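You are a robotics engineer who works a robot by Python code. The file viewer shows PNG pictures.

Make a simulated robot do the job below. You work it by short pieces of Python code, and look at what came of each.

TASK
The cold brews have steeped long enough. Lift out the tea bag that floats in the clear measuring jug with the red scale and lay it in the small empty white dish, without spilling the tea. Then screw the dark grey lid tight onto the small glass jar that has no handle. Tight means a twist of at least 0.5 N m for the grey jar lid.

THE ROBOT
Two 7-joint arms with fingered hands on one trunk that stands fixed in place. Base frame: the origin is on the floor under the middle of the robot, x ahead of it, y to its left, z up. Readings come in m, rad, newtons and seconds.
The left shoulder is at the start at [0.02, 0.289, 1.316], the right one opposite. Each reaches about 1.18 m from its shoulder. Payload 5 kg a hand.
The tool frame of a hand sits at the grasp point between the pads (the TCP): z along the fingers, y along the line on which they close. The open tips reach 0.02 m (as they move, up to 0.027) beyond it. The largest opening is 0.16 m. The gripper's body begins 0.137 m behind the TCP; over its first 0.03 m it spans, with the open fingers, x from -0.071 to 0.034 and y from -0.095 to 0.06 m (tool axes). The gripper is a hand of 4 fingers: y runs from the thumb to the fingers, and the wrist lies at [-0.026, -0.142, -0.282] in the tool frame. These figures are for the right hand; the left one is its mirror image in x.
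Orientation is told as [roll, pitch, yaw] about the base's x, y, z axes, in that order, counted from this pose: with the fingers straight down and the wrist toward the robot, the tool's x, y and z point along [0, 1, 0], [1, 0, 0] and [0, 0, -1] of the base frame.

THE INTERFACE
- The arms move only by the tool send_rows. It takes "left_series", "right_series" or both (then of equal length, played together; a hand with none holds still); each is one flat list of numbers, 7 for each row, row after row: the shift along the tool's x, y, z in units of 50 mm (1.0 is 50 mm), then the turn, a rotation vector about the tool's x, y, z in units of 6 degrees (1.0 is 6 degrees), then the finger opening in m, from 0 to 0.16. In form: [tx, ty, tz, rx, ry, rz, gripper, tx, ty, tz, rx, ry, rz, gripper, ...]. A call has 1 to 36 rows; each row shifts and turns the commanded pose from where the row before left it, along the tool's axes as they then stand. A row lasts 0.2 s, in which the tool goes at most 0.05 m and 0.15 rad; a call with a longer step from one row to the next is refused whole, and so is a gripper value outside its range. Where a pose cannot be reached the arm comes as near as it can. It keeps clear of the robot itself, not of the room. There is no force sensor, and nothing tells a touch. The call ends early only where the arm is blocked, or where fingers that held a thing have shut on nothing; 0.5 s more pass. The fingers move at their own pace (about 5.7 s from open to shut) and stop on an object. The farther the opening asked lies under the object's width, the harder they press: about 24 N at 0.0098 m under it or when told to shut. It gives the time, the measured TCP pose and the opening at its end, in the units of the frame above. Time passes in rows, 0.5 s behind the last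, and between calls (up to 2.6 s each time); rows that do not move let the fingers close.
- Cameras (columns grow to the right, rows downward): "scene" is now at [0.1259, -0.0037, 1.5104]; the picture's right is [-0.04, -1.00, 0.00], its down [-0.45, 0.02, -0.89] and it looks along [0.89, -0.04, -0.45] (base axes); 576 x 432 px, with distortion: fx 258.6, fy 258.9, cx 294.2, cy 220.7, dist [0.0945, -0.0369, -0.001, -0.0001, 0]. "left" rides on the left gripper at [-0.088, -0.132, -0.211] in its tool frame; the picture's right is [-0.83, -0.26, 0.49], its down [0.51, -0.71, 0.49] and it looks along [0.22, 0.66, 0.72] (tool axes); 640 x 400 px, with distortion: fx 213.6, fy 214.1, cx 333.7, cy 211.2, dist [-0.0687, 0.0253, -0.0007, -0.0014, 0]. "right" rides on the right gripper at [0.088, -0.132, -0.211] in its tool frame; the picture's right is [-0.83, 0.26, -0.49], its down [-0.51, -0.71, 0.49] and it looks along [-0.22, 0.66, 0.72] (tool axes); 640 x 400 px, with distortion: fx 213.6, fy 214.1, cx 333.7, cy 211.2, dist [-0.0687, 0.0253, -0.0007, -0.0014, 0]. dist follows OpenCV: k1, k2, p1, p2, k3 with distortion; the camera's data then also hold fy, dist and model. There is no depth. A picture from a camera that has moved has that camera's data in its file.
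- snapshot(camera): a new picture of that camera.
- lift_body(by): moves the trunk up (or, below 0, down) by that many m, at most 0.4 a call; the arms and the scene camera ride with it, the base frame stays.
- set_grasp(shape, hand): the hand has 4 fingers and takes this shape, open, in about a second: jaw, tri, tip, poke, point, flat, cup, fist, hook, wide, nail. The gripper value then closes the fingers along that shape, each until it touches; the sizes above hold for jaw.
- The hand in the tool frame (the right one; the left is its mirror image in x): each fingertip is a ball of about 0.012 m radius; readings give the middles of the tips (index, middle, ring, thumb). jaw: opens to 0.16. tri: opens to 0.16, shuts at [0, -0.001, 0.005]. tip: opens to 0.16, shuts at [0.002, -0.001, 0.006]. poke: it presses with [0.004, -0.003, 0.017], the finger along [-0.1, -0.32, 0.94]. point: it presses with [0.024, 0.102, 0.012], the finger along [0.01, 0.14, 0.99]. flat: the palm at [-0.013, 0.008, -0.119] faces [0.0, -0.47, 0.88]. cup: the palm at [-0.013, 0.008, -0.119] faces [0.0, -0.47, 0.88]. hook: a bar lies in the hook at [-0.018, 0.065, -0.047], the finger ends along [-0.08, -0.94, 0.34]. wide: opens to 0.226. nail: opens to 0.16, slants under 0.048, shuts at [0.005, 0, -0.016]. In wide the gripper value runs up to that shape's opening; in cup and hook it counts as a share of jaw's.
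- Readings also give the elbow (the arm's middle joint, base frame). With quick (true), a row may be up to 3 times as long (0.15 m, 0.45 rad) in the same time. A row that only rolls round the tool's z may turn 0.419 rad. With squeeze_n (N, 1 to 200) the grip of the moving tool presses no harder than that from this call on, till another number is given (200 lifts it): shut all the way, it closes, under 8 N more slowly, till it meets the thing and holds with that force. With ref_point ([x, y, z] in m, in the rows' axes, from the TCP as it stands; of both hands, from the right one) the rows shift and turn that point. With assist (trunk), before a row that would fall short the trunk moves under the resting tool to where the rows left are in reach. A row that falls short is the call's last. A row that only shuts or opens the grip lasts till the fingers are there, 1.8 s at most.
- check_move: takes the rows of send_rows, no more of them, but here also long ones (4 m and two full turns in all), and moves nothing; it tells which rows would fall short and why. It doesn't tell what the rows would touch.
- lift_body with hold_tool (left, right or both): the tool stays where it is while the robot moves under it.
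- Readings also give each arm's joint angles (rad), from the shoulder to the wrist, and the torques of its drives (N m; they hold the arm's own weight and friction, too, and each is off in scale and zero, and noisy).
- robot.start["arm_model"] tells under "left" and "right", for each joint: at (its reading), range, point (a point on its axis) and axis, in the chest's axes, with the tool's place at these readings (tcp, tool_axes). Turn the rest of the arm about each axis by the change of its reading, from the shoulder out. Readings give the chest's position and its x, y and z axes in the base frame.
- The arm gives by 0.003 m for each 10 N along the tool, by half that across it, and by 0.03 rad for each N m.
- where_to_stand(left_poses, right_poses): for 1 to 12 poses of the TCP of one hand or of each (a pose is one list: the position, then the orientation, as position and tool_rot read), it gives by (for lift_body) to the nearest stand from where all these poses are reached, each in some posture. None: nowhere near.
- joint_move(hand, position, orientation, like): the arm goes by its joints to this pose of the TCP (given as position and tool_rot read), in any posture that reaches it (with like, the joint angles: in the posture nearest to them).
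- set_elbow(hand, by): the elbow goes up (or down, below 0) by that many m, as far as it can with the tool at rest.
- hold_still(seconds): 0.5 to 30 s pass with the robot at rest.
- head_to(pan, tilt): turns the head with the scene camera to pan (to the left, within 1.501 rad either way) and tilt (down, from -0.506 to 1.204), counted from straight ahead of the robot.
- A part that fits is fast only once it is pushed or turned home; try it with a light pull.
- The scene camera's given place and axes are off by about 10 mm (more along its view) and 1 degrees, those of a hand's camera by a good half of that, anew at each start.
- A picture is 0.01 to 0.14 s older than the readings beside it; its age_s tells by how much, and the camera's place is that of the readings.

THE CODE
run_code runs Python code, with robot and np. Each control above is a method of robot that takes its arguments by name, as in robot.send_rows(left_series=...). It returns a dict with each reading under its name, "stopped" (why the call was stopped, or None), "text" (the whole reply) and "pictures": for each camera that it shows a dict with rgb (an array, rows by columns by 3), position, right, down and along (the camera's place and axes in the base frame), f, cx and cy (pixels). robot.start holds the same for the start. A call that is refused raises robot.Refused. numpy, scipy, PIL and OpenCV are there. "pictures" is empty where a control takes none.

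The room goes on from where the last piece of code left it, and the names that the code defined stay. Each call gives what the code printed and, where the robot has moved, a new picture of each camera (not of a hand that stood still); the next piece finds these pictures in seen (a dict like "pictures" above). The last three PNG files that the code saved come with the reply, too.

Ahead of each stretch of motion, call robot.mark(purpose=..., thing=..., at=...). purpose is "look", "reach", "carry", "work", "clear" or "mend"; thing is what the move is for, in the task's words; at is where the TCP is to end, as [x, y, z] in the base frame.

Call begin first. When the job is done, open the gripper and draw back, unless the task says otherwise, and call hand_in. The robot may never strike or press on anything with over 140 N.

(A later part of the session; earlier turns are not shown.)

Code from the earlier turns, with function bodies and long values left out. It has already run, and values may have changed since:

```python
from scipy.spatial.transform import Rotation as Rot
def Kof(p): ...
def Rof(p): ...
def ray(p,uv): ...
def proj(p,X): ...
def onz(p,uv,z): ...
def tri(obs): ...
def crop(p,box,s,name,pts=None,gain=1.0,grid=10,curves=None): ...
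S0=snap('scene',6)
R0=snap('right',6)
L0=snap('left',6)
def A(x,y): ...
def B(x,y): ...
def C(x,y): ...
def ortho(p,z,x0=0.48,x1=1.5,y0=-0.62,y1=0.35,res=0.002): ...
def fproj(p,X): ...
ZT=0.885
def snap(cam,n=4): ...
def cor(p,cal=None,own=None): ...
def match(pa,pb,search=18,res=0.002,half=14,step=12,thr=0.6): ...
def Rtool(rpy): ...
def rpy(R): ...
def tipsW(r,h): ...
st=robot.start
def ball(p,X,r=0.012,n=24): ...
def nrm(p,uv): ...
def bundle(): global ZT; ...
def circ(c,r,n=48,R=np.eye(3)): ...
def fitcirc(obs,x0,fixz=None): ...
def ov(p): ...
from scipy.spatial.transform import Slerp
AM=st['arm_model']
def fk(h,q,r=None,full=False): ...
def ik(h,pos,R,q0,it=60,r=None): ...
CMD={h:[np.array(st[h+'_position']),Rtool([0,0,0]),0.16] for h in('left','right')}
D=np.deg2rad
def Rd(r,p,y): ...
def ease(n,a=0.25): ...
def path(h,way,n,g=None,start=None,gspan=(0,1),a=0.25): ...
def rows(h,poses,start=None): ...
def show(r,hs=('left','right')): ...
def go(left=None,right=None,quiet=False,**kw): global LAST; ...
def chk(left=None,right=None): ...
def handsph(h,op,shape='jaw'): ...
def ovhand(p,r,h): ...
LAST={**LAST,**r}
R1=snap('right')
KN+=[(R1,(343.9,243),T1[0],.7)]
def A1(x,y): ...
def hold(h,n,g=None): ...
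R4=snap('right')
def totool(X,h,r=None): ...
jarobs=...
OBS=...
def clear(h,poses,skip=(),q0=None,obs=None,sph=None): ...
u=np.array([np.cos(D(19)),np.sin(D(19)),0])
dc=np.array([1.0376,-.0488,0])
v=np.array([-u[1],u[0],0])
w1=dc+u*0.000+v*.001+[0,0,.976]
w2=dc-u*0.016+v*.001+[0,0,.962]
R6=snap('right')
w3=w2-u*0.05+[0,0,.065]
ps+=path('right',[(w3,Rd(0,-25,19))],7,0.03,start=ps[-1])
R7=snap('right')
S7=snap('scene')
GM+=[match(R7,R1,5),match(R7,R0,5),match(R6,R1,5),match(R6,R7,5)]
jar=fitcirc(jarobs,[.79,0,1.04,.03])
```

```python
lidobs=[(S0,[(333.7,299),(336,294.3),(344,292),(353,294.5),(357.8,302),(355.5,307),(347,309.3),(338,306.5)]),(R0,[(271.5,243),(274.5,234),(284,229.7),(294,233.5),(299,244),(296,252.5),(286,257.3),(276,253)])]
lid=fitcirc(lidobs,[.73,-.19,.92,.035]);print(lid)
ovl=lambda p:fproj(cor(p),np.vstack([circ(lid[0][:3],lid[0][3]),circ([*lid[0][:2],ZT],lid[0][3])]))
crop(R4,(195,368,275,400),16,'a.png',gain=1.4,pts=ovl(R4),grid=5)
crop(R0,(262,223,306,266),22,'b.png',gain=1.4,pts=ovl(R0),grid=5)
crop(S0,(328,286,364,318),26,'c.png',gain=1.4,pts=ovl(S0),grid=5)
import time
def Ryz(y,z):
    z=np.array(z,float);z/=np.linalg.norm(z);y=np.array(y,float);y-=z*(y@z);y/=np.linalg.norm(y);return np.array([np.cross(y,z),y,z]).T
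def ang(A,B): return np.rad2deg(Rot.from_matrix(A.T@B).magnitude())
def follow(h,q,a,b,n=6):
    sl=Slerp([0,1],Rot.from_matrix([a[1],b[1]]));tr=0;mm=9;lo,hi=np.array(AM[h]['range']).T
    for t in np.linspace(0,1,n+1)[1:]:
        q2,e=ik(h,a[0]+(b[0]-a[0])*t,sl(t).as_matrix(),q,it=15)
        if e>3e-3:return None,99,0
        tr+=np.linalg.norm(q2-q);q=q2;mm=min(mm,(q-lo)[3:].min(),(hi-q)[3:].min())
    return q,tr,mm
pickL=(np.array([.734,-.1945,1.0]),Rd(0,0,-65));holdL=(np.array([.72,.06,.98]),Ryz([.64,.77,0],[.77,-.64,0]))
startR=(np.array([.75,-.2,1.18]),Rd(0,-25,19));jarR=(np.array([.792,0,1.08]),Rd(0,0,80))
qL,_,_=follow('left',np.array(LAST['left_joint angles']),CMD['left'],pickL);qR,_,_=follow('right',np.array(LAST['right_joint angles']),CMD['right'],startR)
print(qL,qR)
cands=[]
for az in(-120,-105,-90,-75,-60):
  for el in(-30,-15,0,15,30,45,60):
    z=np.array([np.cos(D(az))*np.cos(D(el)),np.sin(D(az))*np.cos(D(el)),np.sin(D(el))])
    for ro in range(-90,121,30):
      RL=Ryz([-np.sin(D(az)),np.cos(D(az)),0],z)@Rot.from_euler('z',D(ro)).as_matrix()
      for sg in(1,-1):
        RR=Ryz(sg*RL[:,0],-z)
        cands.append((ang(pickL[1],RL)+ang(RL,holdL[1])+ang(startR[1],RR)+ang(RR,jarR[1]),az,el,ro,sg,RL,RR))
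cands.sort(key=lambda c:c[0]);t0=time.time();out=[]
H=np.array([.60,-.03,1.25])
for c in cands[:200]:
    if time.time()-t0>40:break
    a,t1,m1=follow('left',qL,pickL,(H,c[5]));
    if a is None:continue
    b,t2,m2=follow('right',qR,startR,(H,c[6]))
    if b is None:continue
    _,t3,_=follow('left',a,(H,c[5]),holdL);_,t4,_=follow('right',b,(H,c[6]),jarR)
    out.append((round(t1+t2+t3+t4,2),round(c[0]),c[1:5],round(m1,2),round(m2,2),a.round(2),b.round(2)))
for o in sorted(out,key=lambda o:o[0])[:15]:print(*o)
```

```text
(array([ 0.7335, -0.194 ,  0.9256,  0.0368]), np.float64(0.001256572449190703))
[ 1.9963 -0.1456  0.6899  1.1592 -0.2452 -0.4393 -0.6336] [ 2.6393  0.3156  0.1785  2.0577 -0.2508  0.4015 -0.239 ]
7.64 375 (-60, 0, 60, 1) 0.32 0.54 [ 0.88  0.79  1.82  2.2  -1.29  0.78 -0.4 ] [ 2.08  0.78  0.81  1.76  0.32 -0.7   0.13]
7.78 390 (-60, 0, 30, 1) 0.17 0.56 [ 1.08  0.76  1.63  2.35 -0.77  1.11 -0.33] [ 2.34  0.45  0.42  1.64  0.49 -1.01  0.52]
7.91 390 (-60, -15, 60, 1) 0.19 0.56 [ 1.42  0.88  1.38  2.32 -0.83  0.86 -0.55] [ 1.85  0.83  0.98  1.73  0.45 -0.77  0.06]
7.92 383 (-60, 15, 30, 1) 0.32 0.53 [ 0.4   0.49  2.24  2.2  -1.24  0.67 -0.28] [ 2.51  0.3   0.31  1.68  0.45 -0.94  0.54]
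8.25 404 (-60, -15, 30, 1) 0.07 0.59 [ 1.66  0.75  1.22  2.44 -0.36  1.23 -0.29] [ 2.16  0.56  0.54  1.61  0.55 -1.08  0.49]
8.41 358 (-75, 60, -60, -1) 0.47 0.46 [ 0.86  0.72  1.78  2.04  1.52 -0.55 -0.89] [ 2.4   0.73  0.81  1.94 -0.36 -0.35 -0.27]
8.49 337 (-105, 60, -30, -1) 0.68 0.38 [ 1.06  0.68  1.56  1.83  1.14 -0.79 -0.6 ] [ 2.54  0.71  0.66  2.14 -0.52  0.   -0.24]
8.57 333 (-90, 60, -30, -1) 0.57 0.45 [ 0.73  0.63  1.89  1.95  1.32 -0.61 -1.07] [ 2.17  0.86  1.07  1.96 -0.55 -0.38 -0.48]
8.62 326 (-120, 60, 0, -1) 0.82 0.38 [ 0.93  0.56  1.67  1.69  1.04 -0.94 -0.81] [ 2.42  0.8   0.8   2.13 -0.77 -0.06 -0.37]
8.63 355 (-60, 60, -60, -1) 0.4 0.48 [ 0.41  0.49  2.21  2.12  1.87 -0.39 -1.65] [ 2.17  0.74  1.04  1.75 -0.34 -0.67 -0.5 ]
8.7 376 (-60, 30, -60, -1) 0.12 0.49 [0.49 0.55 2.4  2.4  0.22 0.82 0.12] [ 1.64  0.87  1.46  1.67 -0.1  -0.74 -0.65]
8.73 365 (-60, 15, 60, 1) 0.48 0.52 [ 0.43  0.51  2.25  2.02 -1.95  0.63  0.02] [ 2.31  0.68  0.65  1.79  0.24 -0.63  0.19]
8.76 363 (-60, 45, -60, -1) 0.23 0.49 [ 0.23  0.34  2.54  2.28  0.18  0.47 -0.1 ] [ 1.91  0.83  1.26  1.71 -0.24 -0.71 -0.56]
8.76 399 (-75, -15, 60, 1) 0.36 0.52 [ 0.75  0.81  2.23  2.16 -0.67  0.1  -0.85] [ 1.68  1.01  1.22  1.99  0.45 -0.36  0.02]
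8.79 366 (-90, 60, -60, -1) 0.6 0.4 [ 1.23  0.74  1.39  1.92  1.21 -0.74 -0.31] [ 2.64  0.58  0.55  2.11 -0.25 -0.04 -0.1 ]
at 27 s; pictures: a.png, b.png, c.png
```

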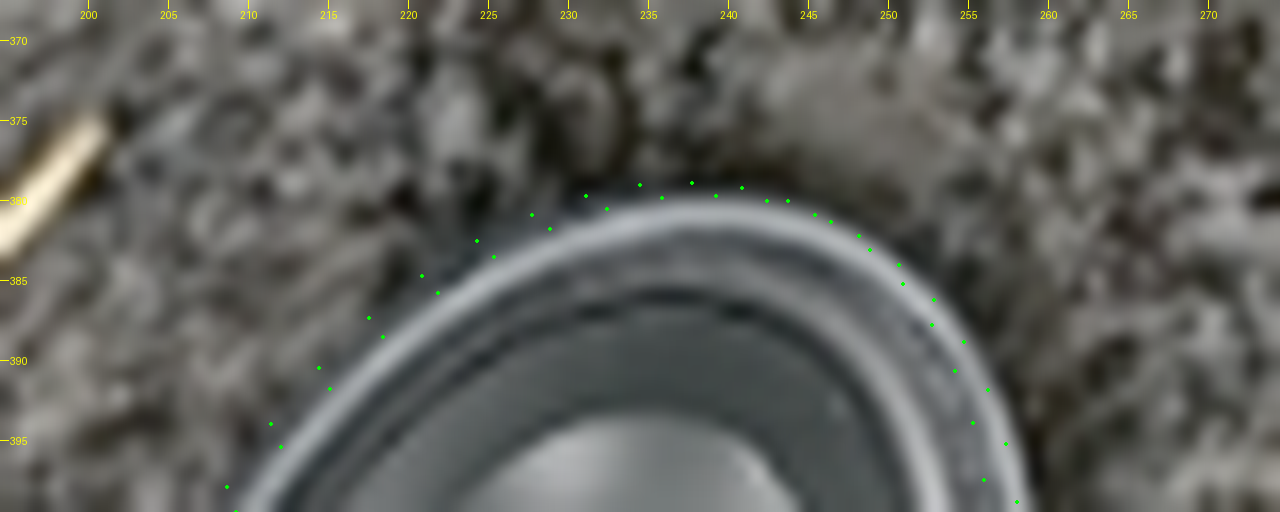

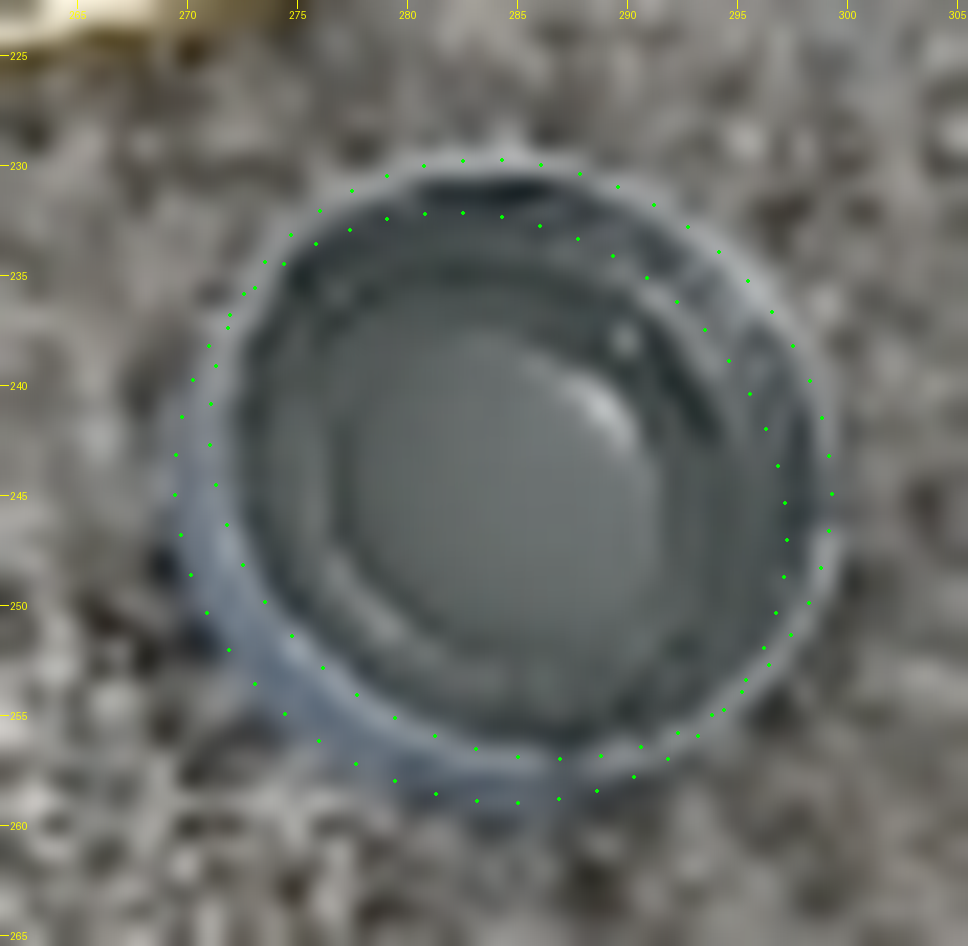

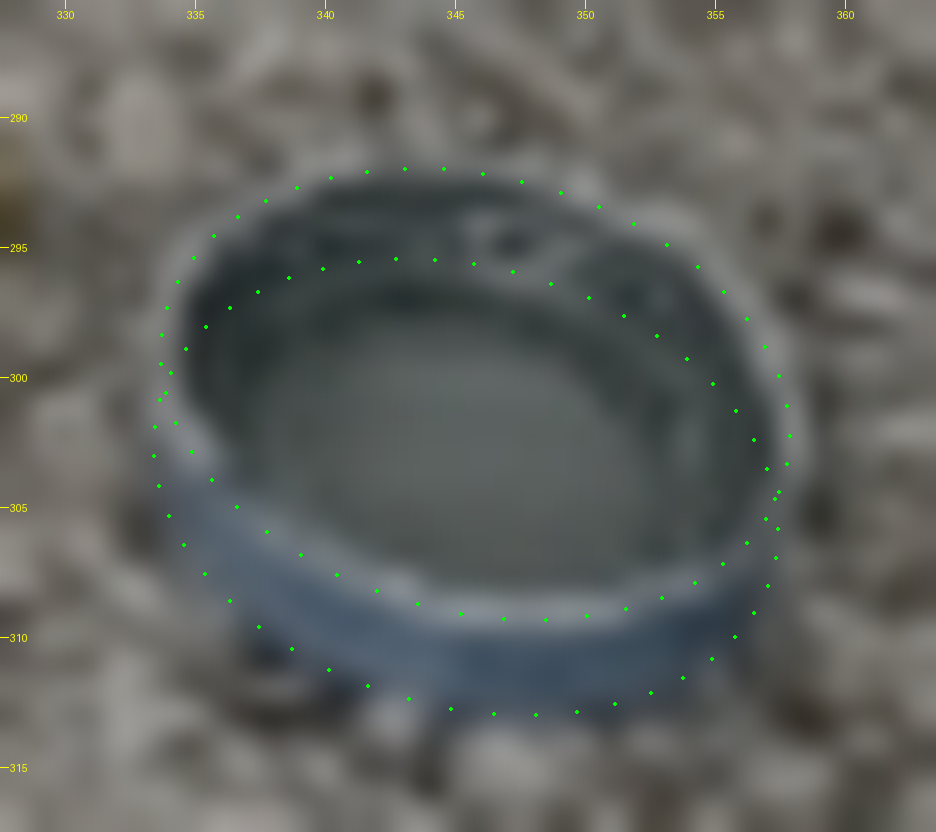

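```python
def hand_or(az,el,ro,sg):
    z=np.array([np.cos(D(az))*np.cos(D(el)),np.sin(D(az))*np.cos(D(el)),np.sin(D(el))])
    RL=Ryz([-np.sin(D(az)),np.cos(D(az)),0],z)@Rot.from_euler('z',D(ro)).as_matrix();return RL,Ryz(sg*RL[:,0],-z)
out=[];t0=time.time()
for H in ([.62,-.1,1.25],[.68,-.1,1.25],[.62,-.18,1.25],[.62,-.14,1.35],[.62,-.14,1.17]):
  H=np.array(H)
  for c in [(-60,0,60,1),(-60,0,30,1),(-60,15,30,1),(-75,15,30,1),(-75,0,45,1),(-75,15,15,1),(-60,30,0,1),(-75,30,0,1),(-90,60,-30,-1),(-105,60,-30,-1),(-90,45,-60,-1),(-90,30,-60,-1),(-90,0,-90,-1)]:
    RL,RR=hand_or(*c)
    a,t1,m1=follow('left',qL,pickL,(H,RL));b,t2,m2=follow('right',qR,startR,(H,RR))
    if a is None or b is None:continue
    _,t3,_=follow('left',a,(H,RL),holdL);_,t4,_=follow('right',b,(H,RR),jarR)
    out.append((round(t1+t2+t3+t4,2),H,c,round(m1,2),round(m2,2),a.round(2),b.round(2)))
for o in sorted(out,key=lambda o:o[0])[:14]:print(*o)
H=np.array([.62,-.12,1.25]);RL,RR=hand_or(-65,10,35,1)
lp=[(np.array([.68,-.1,1.15]),Rd(0,0,-50),.09),(np.array([.734,-.1945,.93]),Rd(0,0,-65),.09),(np.array([.7,-.18,1.1]),Rd(0,-20,-65),.075),(H,RL,.075),(H,RL,.075)]
rp=[(np.array([.8,-.25,1.25]),Rd(0,-25,19),.09),(np.array([.6,-.42,1.25]),Rd(0,-25,19),.09),(H-RR[:,2]*.2,RR,.09),(H-RR[:,2]*.1,RR,.09),(H-RR[:,2]*.01,RR,.09)]
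chk(lp,rp)
```

```text
7.41 [ 0.62 -0.18  1.25] (-60, 0, 60, 1) 0.51 0.55 [ 1.07  0.45  1.63  2.   -1.15  0.95 -0.55] [ 2.16  0.9   0.65  1.59  0.27 -1.01  0.12]
7.42 [ 0.62 -0.14  1.17] (-60, 0, 30, 1) 0.43 0.56 [ 0.94  0.47  1.61  2.08 -0.92  1.12 -0.34] [ 2.21  0.57  0.35  1.52  0.38 -1.12  0.41]
7.47 [ 0.62 -0.1   1.25] (-60, 0, 60, 1) 0.42 0.55 [ 0.96  0.62  1.75  2.09 -1.22  0.83 -0.49] [ 2.11  0.83  0.74  1.66  0.3  -0.86  0.13]
7.53 [ 0.62 -0.14  1.35] (-60, 0, 60, 1) 0.37 0.56 [ 1.28  0.55  1.63  2.14 -0.9   0.97 -0.6 ] [ 2.33  0.83  0.63  1.61  0.33 -0.99  0.24]
7.53 [ 0.62 -0.14  1.17] (-60, 0, 60, 1) 0.55 0.55 [ 0.85  0.51  1.72  1.94 -1.42  0.84 -0.39] [ 1.96  0.88  0.76  1.61  0.25 -0.9   0.03]
7.6 [ 0.62 -0.18  1.25] (-75, 0, 45, 1) 0.53 0.53 [ 0.64  0.35  2.19  1.99 -0.9   0.32 -0.71] [ 2.45  0.88  0.37  1.81  0.34 -0.77  0.38]
7.67 [ 0.62 -0.18  1.25] (-60, 0, 30, 1) 0.4 0.57 [ 1.2   0.37  1.53  2.11 -0.7   1.28 -0.37] [ 2.34  0.59  0.28  1.48  0.38 -1.25  0.48]
7.68 [ 0.62 -0.1   1.25] (-60, 0, 30, 1) 0.28 0.57 [ 1.13  0.57  1.6   2.23 -0.74  1.17 -0.36] [ 2.33  0.51  0.36  1.54  0.43 -1.14  0.51]
7.71 [ 0.68 -0.1   1.25] (-60, 0, 60, 1) 0.57 0.58 [ 0.79  0.53  2.03  1.95 -1.32  0.57 -0.44] [ 2.02  0.73  0.78  1.45  0.32 -0.96  0.15]
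7.71 [ 0.62 -0.18  1.25] (-60, 15, 30, 1) 0.54 0.54 [ 0.63  0.23  1.97  1.95 -1.25  0.87 -0.31] [ 2.5   0.46  0.17  1.55  0.33 -1.14  0.46]
7.75 [ 0.62 -0.1   1.25] (-60, 15, 30, 1) 0.44 0.54 [ 0.51  0.36  2.13  2.07 -1.24  0.74 -0.31] [ 2.49  0.37  0.24  1.6   0.39 -1.04  0.51]
7.77 [ 0.62 -0.14  1.35] (-75, 0, 45, 1) 0.41 0.54 [ 0.94  0.52  2.06  2.11 -0.65  0.51 -0.67] [ 2.61  0.77  0.35  1.81  0.42 -0.8   0.5 ]
7.8 [ 0.68 -0.1   1.25] (-60, 0, 30, 1) 0.42 0.6 [ 1.05  0.55  1.74  2.09 -0.73  1.   -0.37] [ 2.21  0.45  0.4   1.31  0.44 -1.24  0.55]
7.84 [ 0.62 -0.1   1.25] (-75, 0, 45, 1) 0.45 0.53 [ 0.53  0.46  2.35  2.07 -0.77  0.19 -0.8 ] [ 2.38  0.81  0.49  1.87  0.4  -0.61  0.38]
every row is in reach
left fingertips at the last pose, as now bent (base frame): [[0.678, -0.087, 1.313], [0.696, -0.084, 1.29], [0.711, -0.075, 1.266], [0.554, -0.165, 1.2]]
right fingertips at the last pose, as now bent (base frame): [[0.637, -0.118, 1.232], [0.639, -0.202, 1.263], [0.621, -0.227, 1.252], [0.604, -0.127, 1.276]]
at 27 s; pictures: scene
```

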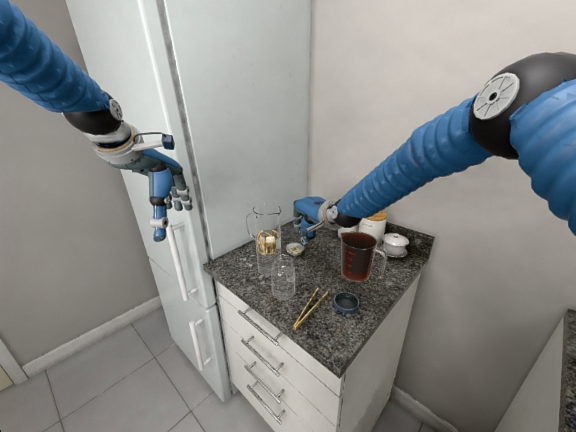

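```python
OBS['jar']=(0.792,-.001,.04,.91,1.042)
H=np.array([.62,-.14,1.20]);RL,RR=hand_or(-65,0,50,1)
print(np.rad2deg(rpy(RL)),np.rad2deg(rpy(RR)))
LID=np.array([.733,-.1942]);RP=Rd(0,0,-62)
pre=np.r_[LID,0.975]
waitR=H-RR[:,2]*.16
slR=Slerp([0,1],Rot.from_matrix([CMD['right'][1],RR]))
rp=path('right',[([.91,-.115,1.125],slR(.06).as_matrix()),([.80,-.24,1.20],slR(.5).as_matrix()),(waitR,RR)],22,0.10);rp+= [rp[-1]]*8
lp=path('left',[([.735,.10,1.175],Rd(0,0,-22)),([.715,-.13,1.11],Rd(0,0,-52)),(pre,RP)],26,0.096);lp=hold('left',4,0.096)+lp
clear('right',rp);clear('left',lp)
def mutual(lp,rp,sph=None):
    o=[]
    for (p,R,g),(p2,R2,g2) in zip(lp,rp):
        a,ra=(sph or handsph)('left',g);b,rb=(sph or handsph)('right',g2);a=p+a@R.T;b=p2+b@R2.T
        o.append((np.linalg.norm(a[:,None]-b[None],axis=2)-ra[:,None]-rb[None]).min())
    return np.array(o).round(3)
print(mutual(lp,rp))
def mx(h,ps):
    a=np.array(rows(h,ps)).reshape(-1,7);return np.linalg.norm(a[:,:3],axis=1).max()*.05,np.linalg.norm(a[:,3:6],axis=1).max()*D(6)
print(mx('left',lp),mx('right',rp));chk(lp,rp)
```

```text
[-90. -50.  25.] [90. 40. 25.]
{'pitcher': (0.054, 0, 7), 'pspout': (0.059, 0, 7)} [ 2.07  0.84  0.55  1.26  0.28 -1.23  0.22]
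{'jug': (0.005, 29, 22), 'jhandle': (0.056, 29, 17), 'top': (0.047, 29, 12)} [ 1.99 -0.17  0.64  1.18 -0.21 -0.37 -0.6 ]
[0.317 0.311 0.303 0.296 0.293 0.293 0.297 0.306 0.319 0.336 0.323 0.308
 0.29  0.269 0.244 0.216 0.187 0.158 0.128 0.101 0.076 0.053 0.034 0.029
 0.025 0.029 0.031 0.037 0.039 0.041]
(np.float64(0.029844447635274864), np.float64(0.06610688415844608)) (np.float64(0.03334725540569243), np.float64(0.13152054437361385))
every row is in reach
left fingertips at the last pose, as now bent (base frame): [[0.764, -0.281, 0.972], [0.791, -0.268, 0.971], [0.817, -0.255, 0.977], [0.688, -0.113, 0.974]]
right fingertips at the last pose, as now bent (base frame): [[0.703, -0.269, 1.186], [0.704, -0.358, 1.194], [0.689, -0.379, 1.175], [0.664, -0.29, 1.221]]
at 27 s; pictures: scene
```

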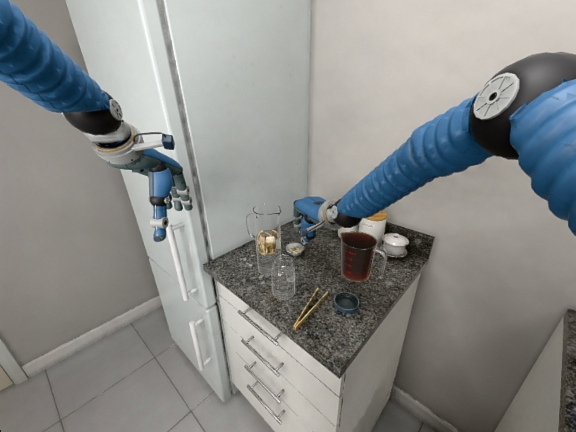

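```python
H=np.array([.60,-.17,1.22]);RL,RR=hand_or(-70,0,50,1)
RP=Rd(0,0,-82);waitR=H-RR[:,2]*.17
slR=Slerp([0,1],Rot.from_matrix([CMD['right'][1],RR]))
rp=path('right',[([.91,-.115,1.125],slR(.06).as_matrix()),([.79,-.26,1.21],slR(.5).as_matrix()),(waitR,RR)],23,0.10);rp+= [rp[-1]]*5
lp=path('left',[([.725,.10,1.18],Rd(0,0,-30)),([.71,-.135,1.11],Rd(0,0,-70)),(pre,RP)],28,0.096)
clear('right',rp);clear('left',lp);clear('left',[(np.r_[LID,.93],RP,.09)])
print(mutual(lp,rp));print(mx('left',lp),mx('right',rp));chk(lp,rp)
```

```text
{'pitcher': (0.054, 0, 7), 'pspout': (0.059, 0, 7)} [ 2.23  0.96  0.44  1.39  0.24 -1.17  0.25]
{'jug': (0.019, 27, 22), 'jhandle': (0.044, 27, 21), 'top': (0.047, 27, 12)} [ 1.83 -0.12  0.82  0.96 -0.27 -0.68 -0.99]
{'jug': (0.019, 0, 22), 'jhandle': (0.046, 0, 22), 'top': (0.002, 0, 12)} [ 1.74 -0.1   0.88  0.94 -0.4  -0.66 -0.96]
[0.316 0.307 0.293 0.278 0.265 0.258 0.258 0.267 0.26  0.251 0.241 0.228
 0.214 0.196 0.177 0.156 0.135 0.114 0.094 0.078 0.07  0.07  0.074 0.077
 0.084 0.09  0.093 0.094]
(np.float64(0.02764266114133996), np.float64(0.07998969795030145)) (np.float64(0.033118623066789636), np.float64(0.12614584650448363))
every row is in reach
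left fingertips at the last pose, as now bent (base frame): [[0.733, -0.287, 0.972], [0.763, -0.284, 0.971], [0.792, -0.281, 0.977], [0.718, -0.103, 0.974]]
right fingertips at the last pose, as now bent (base frame): [[0.675, -0.315, 1.206], [0.668, -0.404, 1.214], [0.651, -0.424, 1.194], [0.634, -0.332, 1.24]]
at 27 s; pictures: scene
```

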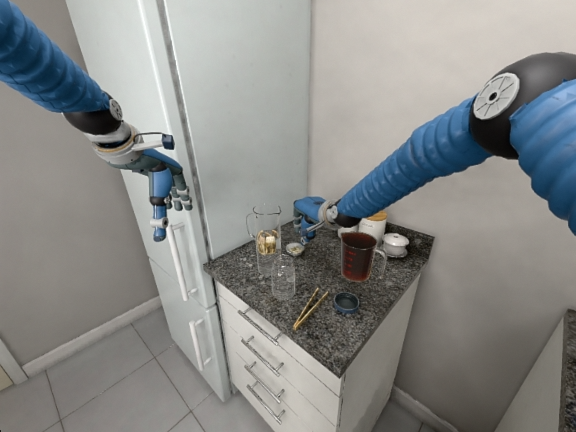

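```python
robot.mark(purpose='reach',thing='dark grey lid',at=[*LID,0.93])
r=robot.set_grasp(shape='tri',hand='left');LAST={**LAST,**r}
r=robot.set_grasp(shape='tri',hand='right');LAST={**LAST,**r};show(LAST)
r=go(lp,rp,squeeze_n=200)
L8=snap('left');R8=snap('right');S8=snap('scene');st8=dict(LAST)
crop(L8,(270,200,410,340),8,'a.png',gain=1.3,pts=np.vstack([ovl(L8)]+[ball(cor(L8),X) for X in tipsW(LAST,'left')]))
crop(S8,(280,200,400,325),8,'b.png',gain=1.3,pts=np.vstack([ovl(S8)]+[ball(cor(S8),X) for X in tipsW(LAST,'left')]))
```

```text
t 28.4 stopped None chest [0.013, 0.0021, 1.3152]
left [0.8024 0.3021 1.1896] [-0.2  0.2  0.1] open 0.1579 err mm [-0.8  0.  -0.2] rot err [-0.004  0.003  0.002]
  tips [[-0.0148, 0.0903, 0.0053], [0.0151, 0.0935, 0.0061], [0.0454, -0.011, -0.0866], [-0.0005, -0.0928, 0.0039]] 
  q [2.588, 0.056, -0.028, 1.6, 0.019, -0.335, -0.079] tau [34.4, -2.65, -1.38, -27.04, 0.92, 2.72, -0.1] elbow [0.281, 0.3146, 1.6807]
right [ 0.9725 -0.0689  1.0274] [ -0.1 -25.1  19.1] open 0.1472 err mm [-2.4  0.4  0.4] rot err [-0.0012 -0.0022  0.0005]
  tips [[0.0148, 0.0897, 0.0063], [-0.0162, 0.0817, 0.0064], [-0.0446, -0.0115, -0.0872], [0.0001, -0.0931, 0.003]] 
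  q [2.046, 0.021, 0.304, 1.293, -0.171, 0.286, -0.182] tau [62.73, 1.87, 7.48, -20.27, 0.03, 5.0, 0.27] elbow [0.4337, -0.2902, 1.4905]
t 35.5 stopped None chest [0.0109, -0.0055, 1.315]
left [ 0.7332 -0.1949  0.9779] [ -0.2   0.1 -81.9] open 0.0965 err mm [ 0.2 -0.7  2.9] rot err [0.0006 0.0031 0.0022]
  tips [[-0.0145, 0.0597, 0.0055], [0.0147, 0.0612, 0.0058], [0.0451, -0.0111, -0.0867], [-0.0003, -0.0617, 0.0054]] 
  q [1.864, -0.094, 0.819, 1.023, -0.264, -0.653, -0.984] tau [39.98, 7.81, 14.54, -17.48, 2.75, 1.36, -0.11] elbow [0.4499, 0.2195, 1.4235]
right [ 0.6556 -0.3292  1.2224] [90.1 40.2 19.8] open 0.0998 err mm [-2.5  0.5  2.4] rot err [-0.0001  0.003  -0.0038]
  tips [[0.0151, 0.062, 0.0058], [-0.0158, 0.0618, 0.0055], [-0.0446, -0.0115, -0.0872], [0.0006, -0.0643, 0.0042]] 
  q [2.286, 0.956, 0.391, 1.435, 0.253, -1.145, 0.248] tau [43.72, -20.69, 20.73, -10.19, 4.59, -1.4, -0.45] elbow [0.2442, -0.648, 1.468]
at 35 s; pictures: scene, right, left, a.png, b.png
```

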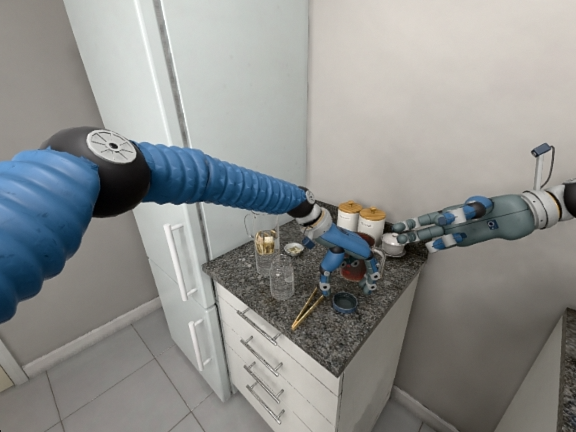

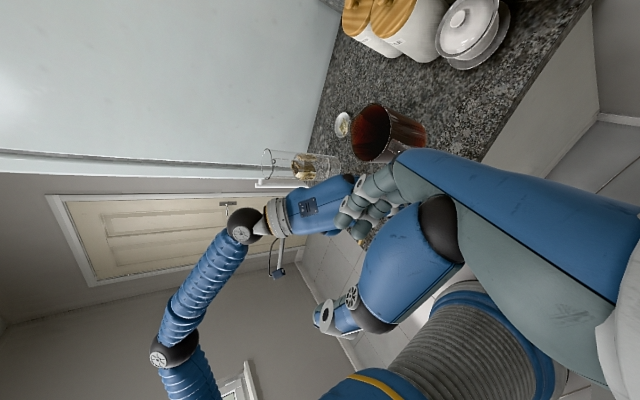

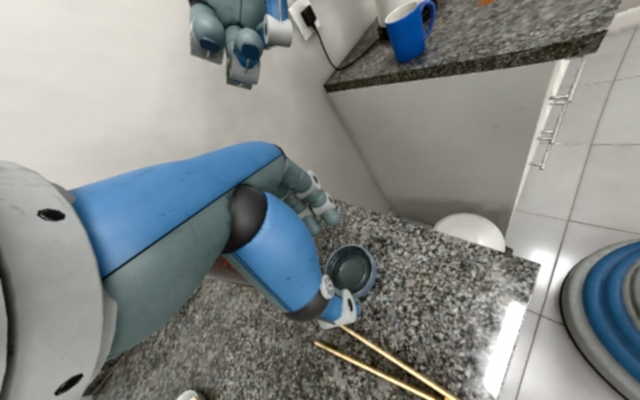

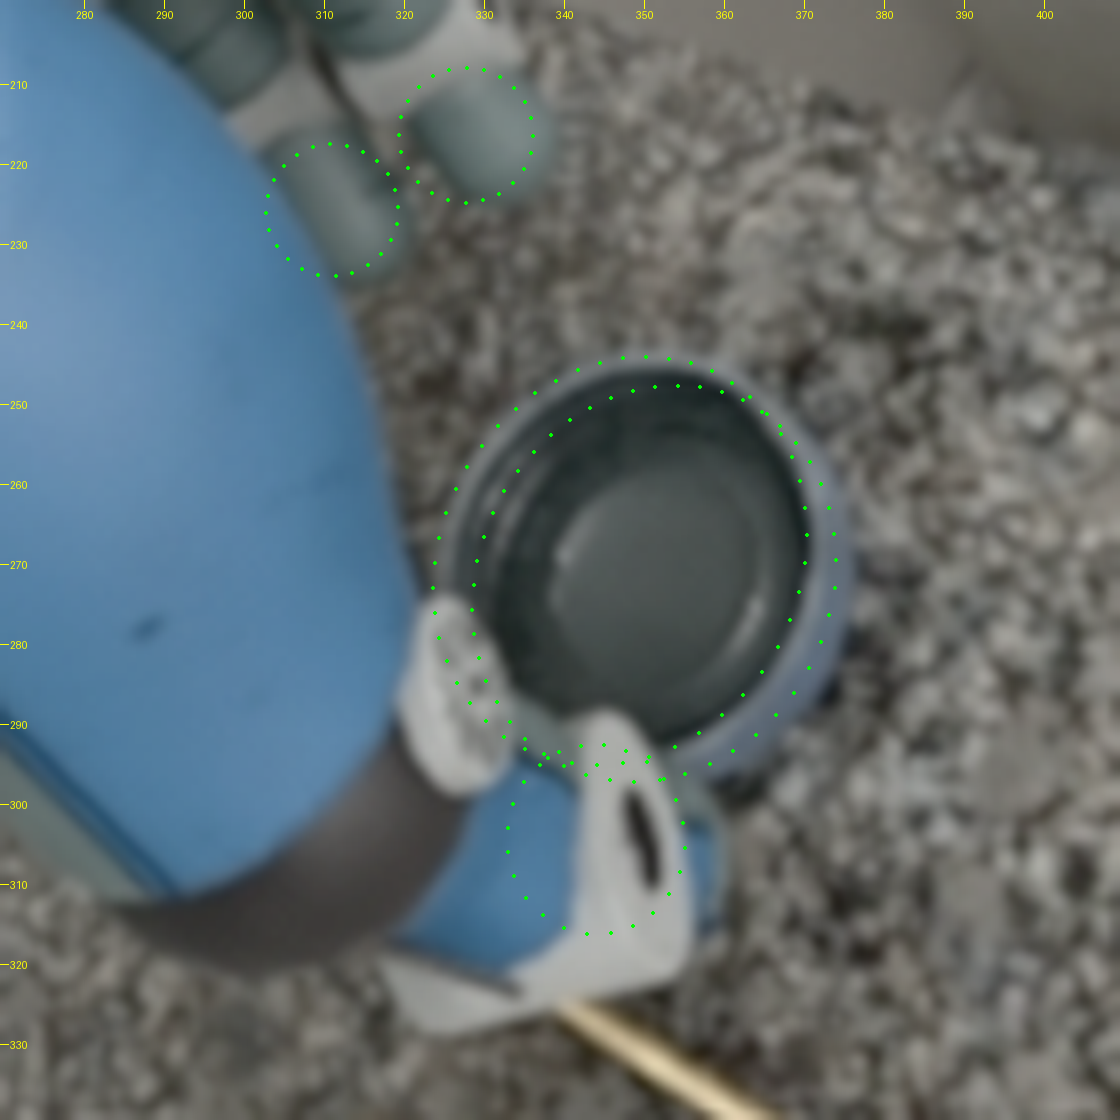

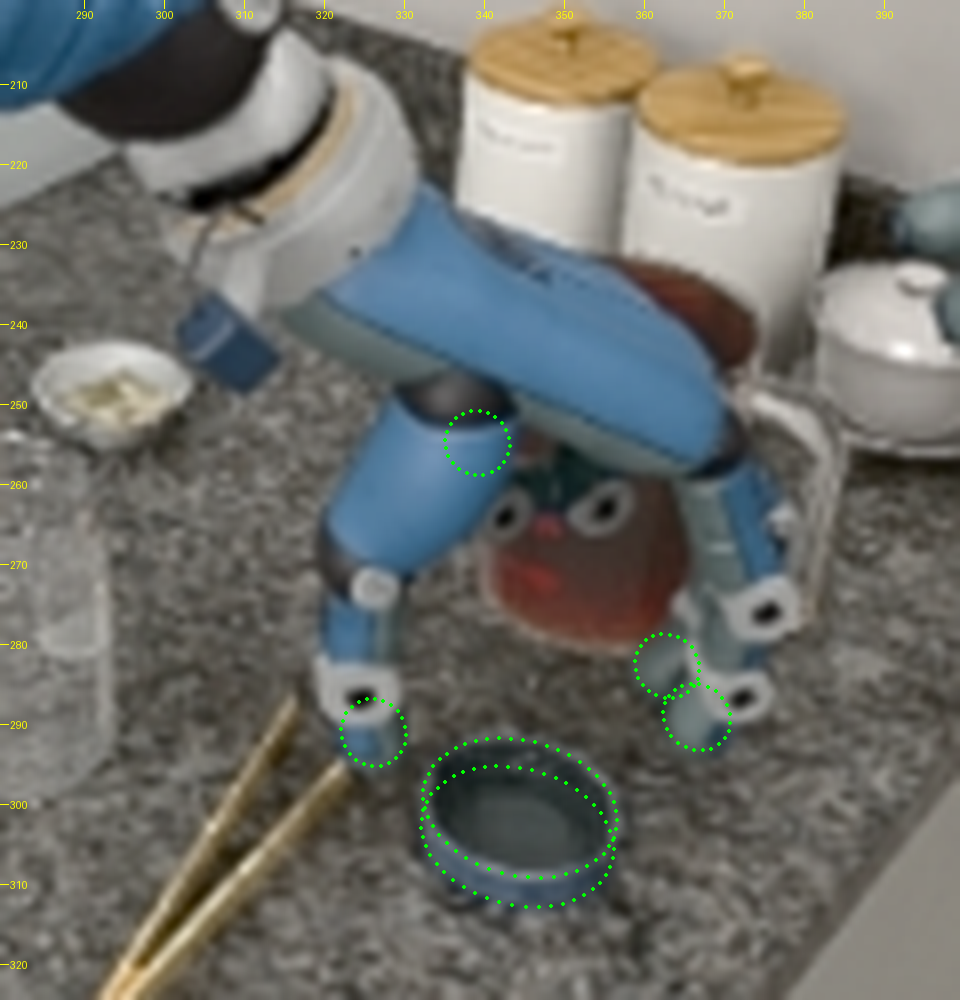

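```python
GM+=[match(L8,R0,5),match(L8,S8,5),match(S8,R0,5),match(L8,R4,5),match(R8,R1,5)]
T8=tipsW(LAST,'left');KN+=[(L8,(330.2,216.8),T8[0],.8),(L8,(313,226.3),T8[1],.8)]
bundle()
print([p['own'] for p in (L0,L8,S8,R8)])
lidobs2=lidobs+[(L8,[(323.8,270),(327,257.5),(336,248),(350,243.5),(362,246.5),(369.5,255),(371.7,266),(369,279),(361,289.3)]),(R4,[(209.5,399),(216,390.5),(226,383.2),(238,380),(248,382),(255,389),(258.7,399)])]
lid=fitcirc(lidobs2,[.73,-.19,.92,.035]);print(lid)
def onplane(p,uv,P0,n):
    o,d=ray(p,uv);return o+d*((P0-o)@n)/(d@n)
Rl=Rtool(LAST['left_tool_rot']);pl=np.array(LAST['left_position'])
for nm,uv,x in(('PIPback',(379.3,276),-.018),('DIPback',(375.3,286.5),-.018),('mid PIP',(378.8,264.5),.015),('MCP',(373,255),-.015),('thumb knuckle',(319.3,268),-.005),('thumb IP',(319,283),0)):
    print(nm,totool(onplane(cor(S8),uv,pl+Rl[:,0]*x,Rl[:,0]),'left'))
crop(L8,(295,200,385,325),9,'a.png',gain=1.3,pts=np.vstack([ovl(L8)]+[ball(cor(L8),X) for X in tipsW(LAST,'left')]))
print(totool(L8['position'],'left'),totool(L0['position'],'left',st))
```

```text
plane 271 [0.0003 0.0002]
plane 139 [0.0002 0.0002]
plane 146 [0.0004 0.0002]
plane 198 [0.0002 0.0001]
plane 130 [0.0002 0.0002]
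plane 157 [0.0003 0.0002]
plane 156 [0.0003 0.0002]
plane 72 [0.0002 0.0005]
plane 77 [0.0003 0.0003]
plane 200 [0.0001 0.0001]
plane 136 [0.0002 0.0002]
plane 197 [0.0002 0.0001]
plane 94 [0.0003 0.0002]
plane 92 [0.0002 0.0002]
plane 73 [0.0005 0.0006]
plane 83 [0.0002 0.0002]
plane 119 [0.0002 0.0002]
plane 45 [0.0005 0.0002]
plane 164 [0.0004 0.0002]
plane 108 [0.0001 0.0001]
plane 112 [0.0002 0.0002]
right [0.5 0.9]; right [ 0.6 -0. ]; right [-0.4 -4. ]; left [-0.3  0.7]; left [0.4 0.5]; left [ 0.  -2.7]; scene [0.4 0.4]; scene [-0.  0.]; scene [-0.1 -1.1]; scene [-1.1  0.4]; scene [-1.1  0.3]; scene [0.  0.6]; right [ 0.2 -0.2]; left [-1.1  0.2]; left [-0.7  0.1]; 
{'scene': array([ 0.0038, -0.0016, -0.0016, -0.0013,  0.0025,  0.0066]), 'right': array([-0.0071, -0.0042, -0.0014,  0.0112,  0.0026, -0.0003]), 'left': array([-0.0026,  0.0005, -0.0048,  0.004 ,  0.0067, -0.    ])} 0.9103942728298882 [0.0008 0.0007 0.0009 0.0013 0.0015 0.0013 0.0004 0.0004 0.0005 0.001
 0.001  0.001  0.0008 0.0006 0.0007 0.0016 0.0017 0.0016 0.0006]
[array([ 0.0011,  0.0002, -0.0002, -0.0002, -0.0011,  0.0002]), array([-0.0012, -0.0002,  0.0001,  0.0005,  0.0015, -0.0002]), array([ 0.0001,  0.0003, -0.0001,  0.0001, -0.0001, -0.0002]), array([ 0.0002,  0.0004,  0.0004, -0.0015,  0.0011, -0.0013])]
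(array([ 0.7335, -0.1945,  0.9262,  0.0372]), np.float64(0.003309281353698304))
PIPback [-0.018   0.0922 -0.0411]
DIPback [-0.018   0.0847 -0.0031]
mid PIP [ 0.015   0.1054 -0.0566]
MCP [-0.015   0.0644 -0.1162]
thumb knuckle [-0.005  -0.0874 -0.0855]
thumb IP [ 0.     -0.085  -0.0278]
[-0.0901 -0.1335 -0.2098] [-0.0886 -0.1328 -0.2111]
at 35 s; pictures: a.png
```

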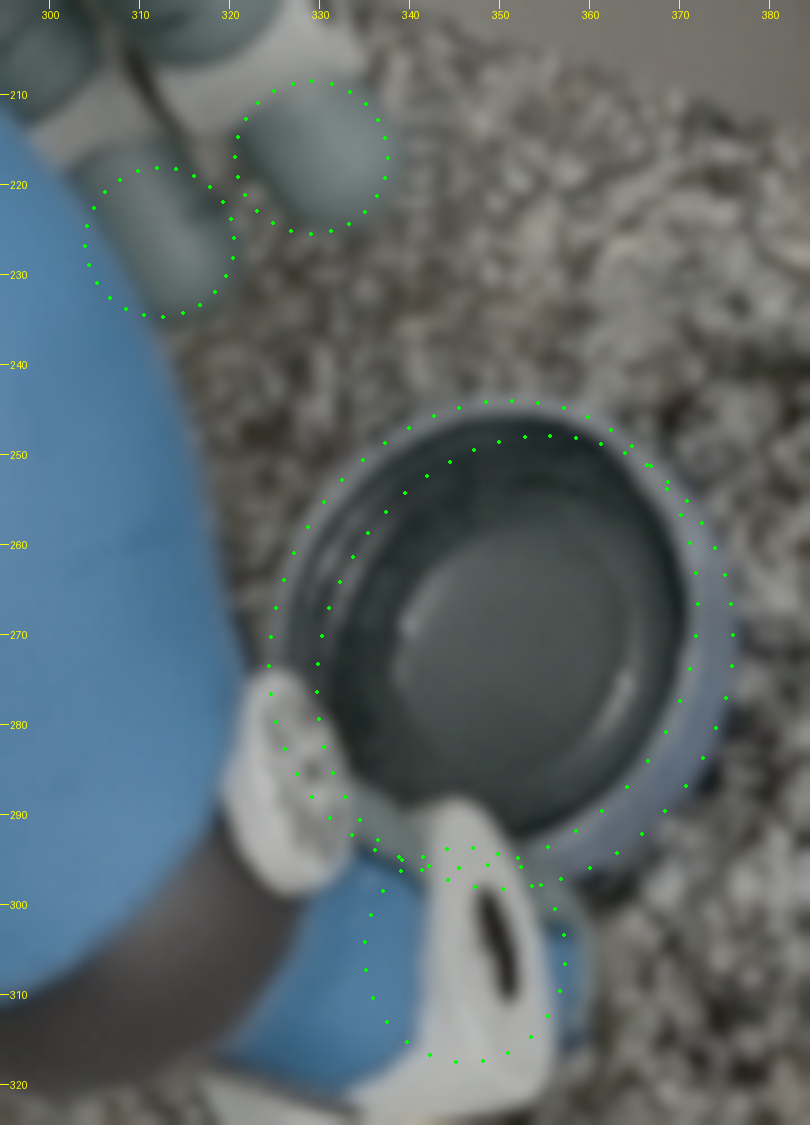

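```python
LID=np.array([.7333,-.1943])
robot.mark(purpose='reach',thing='dark grey lid',at=[*LID,0.9285])
r=go(left=path('left',[(np.r_[LID+[0,.0008],.9282],RP)],6,0.086))
L9=snap('left');S9=snap('scene')
print(totool(L9['position'],'left'),tipsW(LAST,'left'))
crop(L9,(285,195,385,315),9,'a.png',gain=1.3,pts=np.vstack([ovl(L9)]+[ball(cor(L9),X) for X in tipsW(LAST,'left')]))
crop(S9,(305,260,390,325),13,'b.png',gain=1.3,pts=np.vstack([ball(cor(S9),X) for X in tipsW(LAST,'left')]))
```

```text
t 37.0 stopped None chest [0.0111, -0.0056, 1.315]
left [ 0.7312 -0.1946  0.9313] [ -0.3   0.1 -81.9] open 0.0855 err mm [-2.1 -1.1  3.1] rot err [0.0003 0.0051 0.0022]
  tips [[-0.0148, 0.0548, 0.0056], [0.0156, 0.0551, 0.0059], [0.0451, -0.0111, -0.0867], [-0.0004, -0.0566, 0.0045]] 
  q [1.796, -0.105, 0.806, 0.998, -0.271, -0.618, -1.016] tau [40.97, 6.67, 14.24, -15.98, 2.44, 1.29, -0.16] elbow [0.4547, 0.2149, 1.3901]
[-0.0889 -0.1335 -0.2095] [[ 0.7243 -0.2509  0.9257]
 [ 0.7544 -0.2469  0.9253]
 [ 0.7747 -0.1773  1.0178]
 [ 0.7228 -0.1386  0.9269]]
at 37 s; pictures: scene, left, a.png, b.png
```

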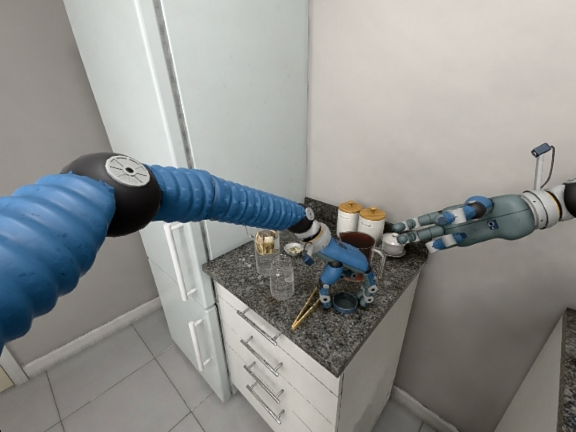

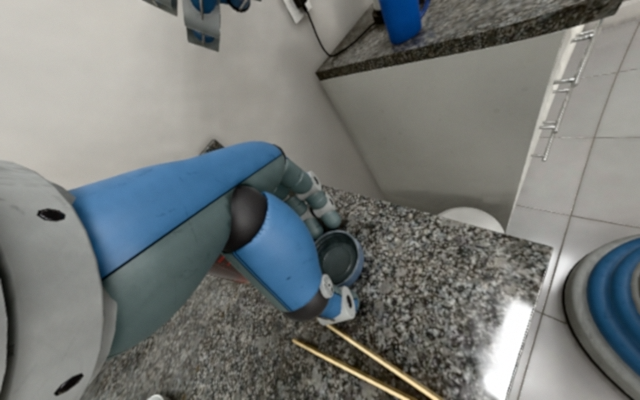

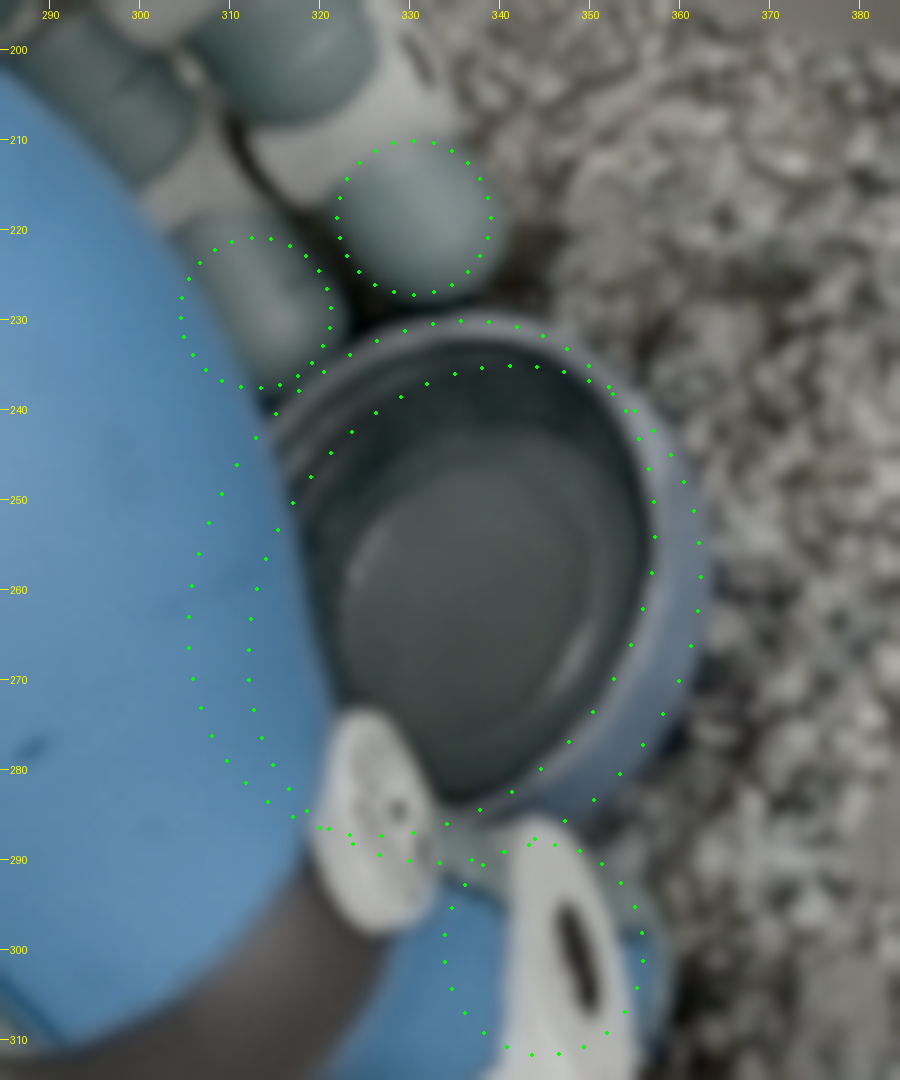

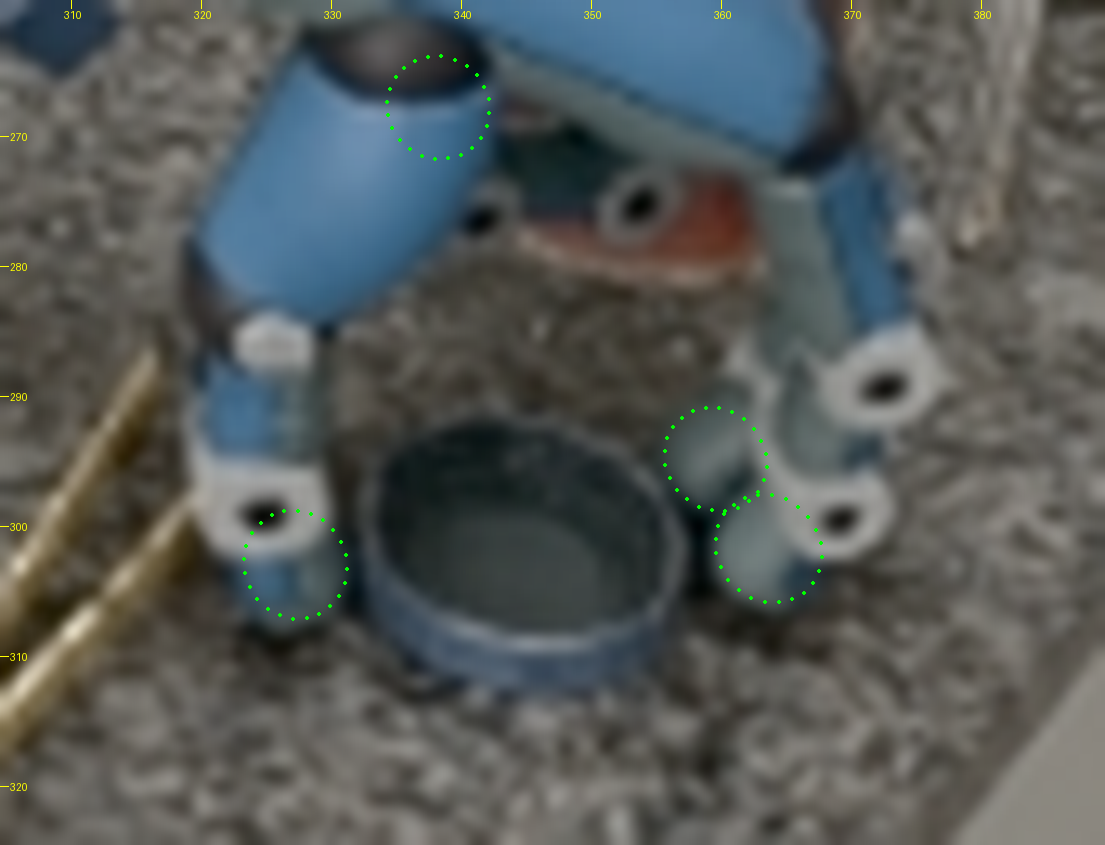

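```python
p=CMD['left'][0]+[.001,0,-.0022]
r=go(left=[(p,RP,0.086),(p,RP,0.06),(p,RP,0.06)],squeeze_n=12)
L10=snap('left')
print(totool(L10['position'],'left'),tipsW(LAST,'left'))
crop(L10,(285,195,385,315),9,'a.png',gain=1.3,pts=np.vstack([ovl(L10)]+[ball(cor(L10),X) for X in tipsW(LAST,'left')]))
```

```text
t 38.6 stopped None chest [0.0106, -0.0056, 1.315]
left [ 0.7328 -0.1945  0.9305] [ -0.1   0.2 -81.9] open 0.0667 err mm [-1.5 -1.   4.5] rot err [0.0027 0.0024 0.0022]
  tips [[-0.0158, 0.0453, 0.0061], [0.0152, 0.0462, 0.0057], [0.0449, -0.0092, -0.0998], [-0.0009, -0.0486, 0.005]] 
  q [1.791, -0.11, 0.805, 0.983, -0.271, -0.627, -1.014] tau [38.0, 5.52, 11.71, -14.43, 1.94, 0.92, -0.21] elbow [0.4564, 0.2147, 1.3912]
[-0.0873 -0.1324 -0.2107] [[ 0.7235 -0.2416  0.9243]
 [ 0.7544 -0.2381  0.9246]
 [ 0.7762 -0.1793  1.0302]
 [ 0.725  -0.1465  0.9256]]
at 39 s; pictures: scene, left, a.png
```

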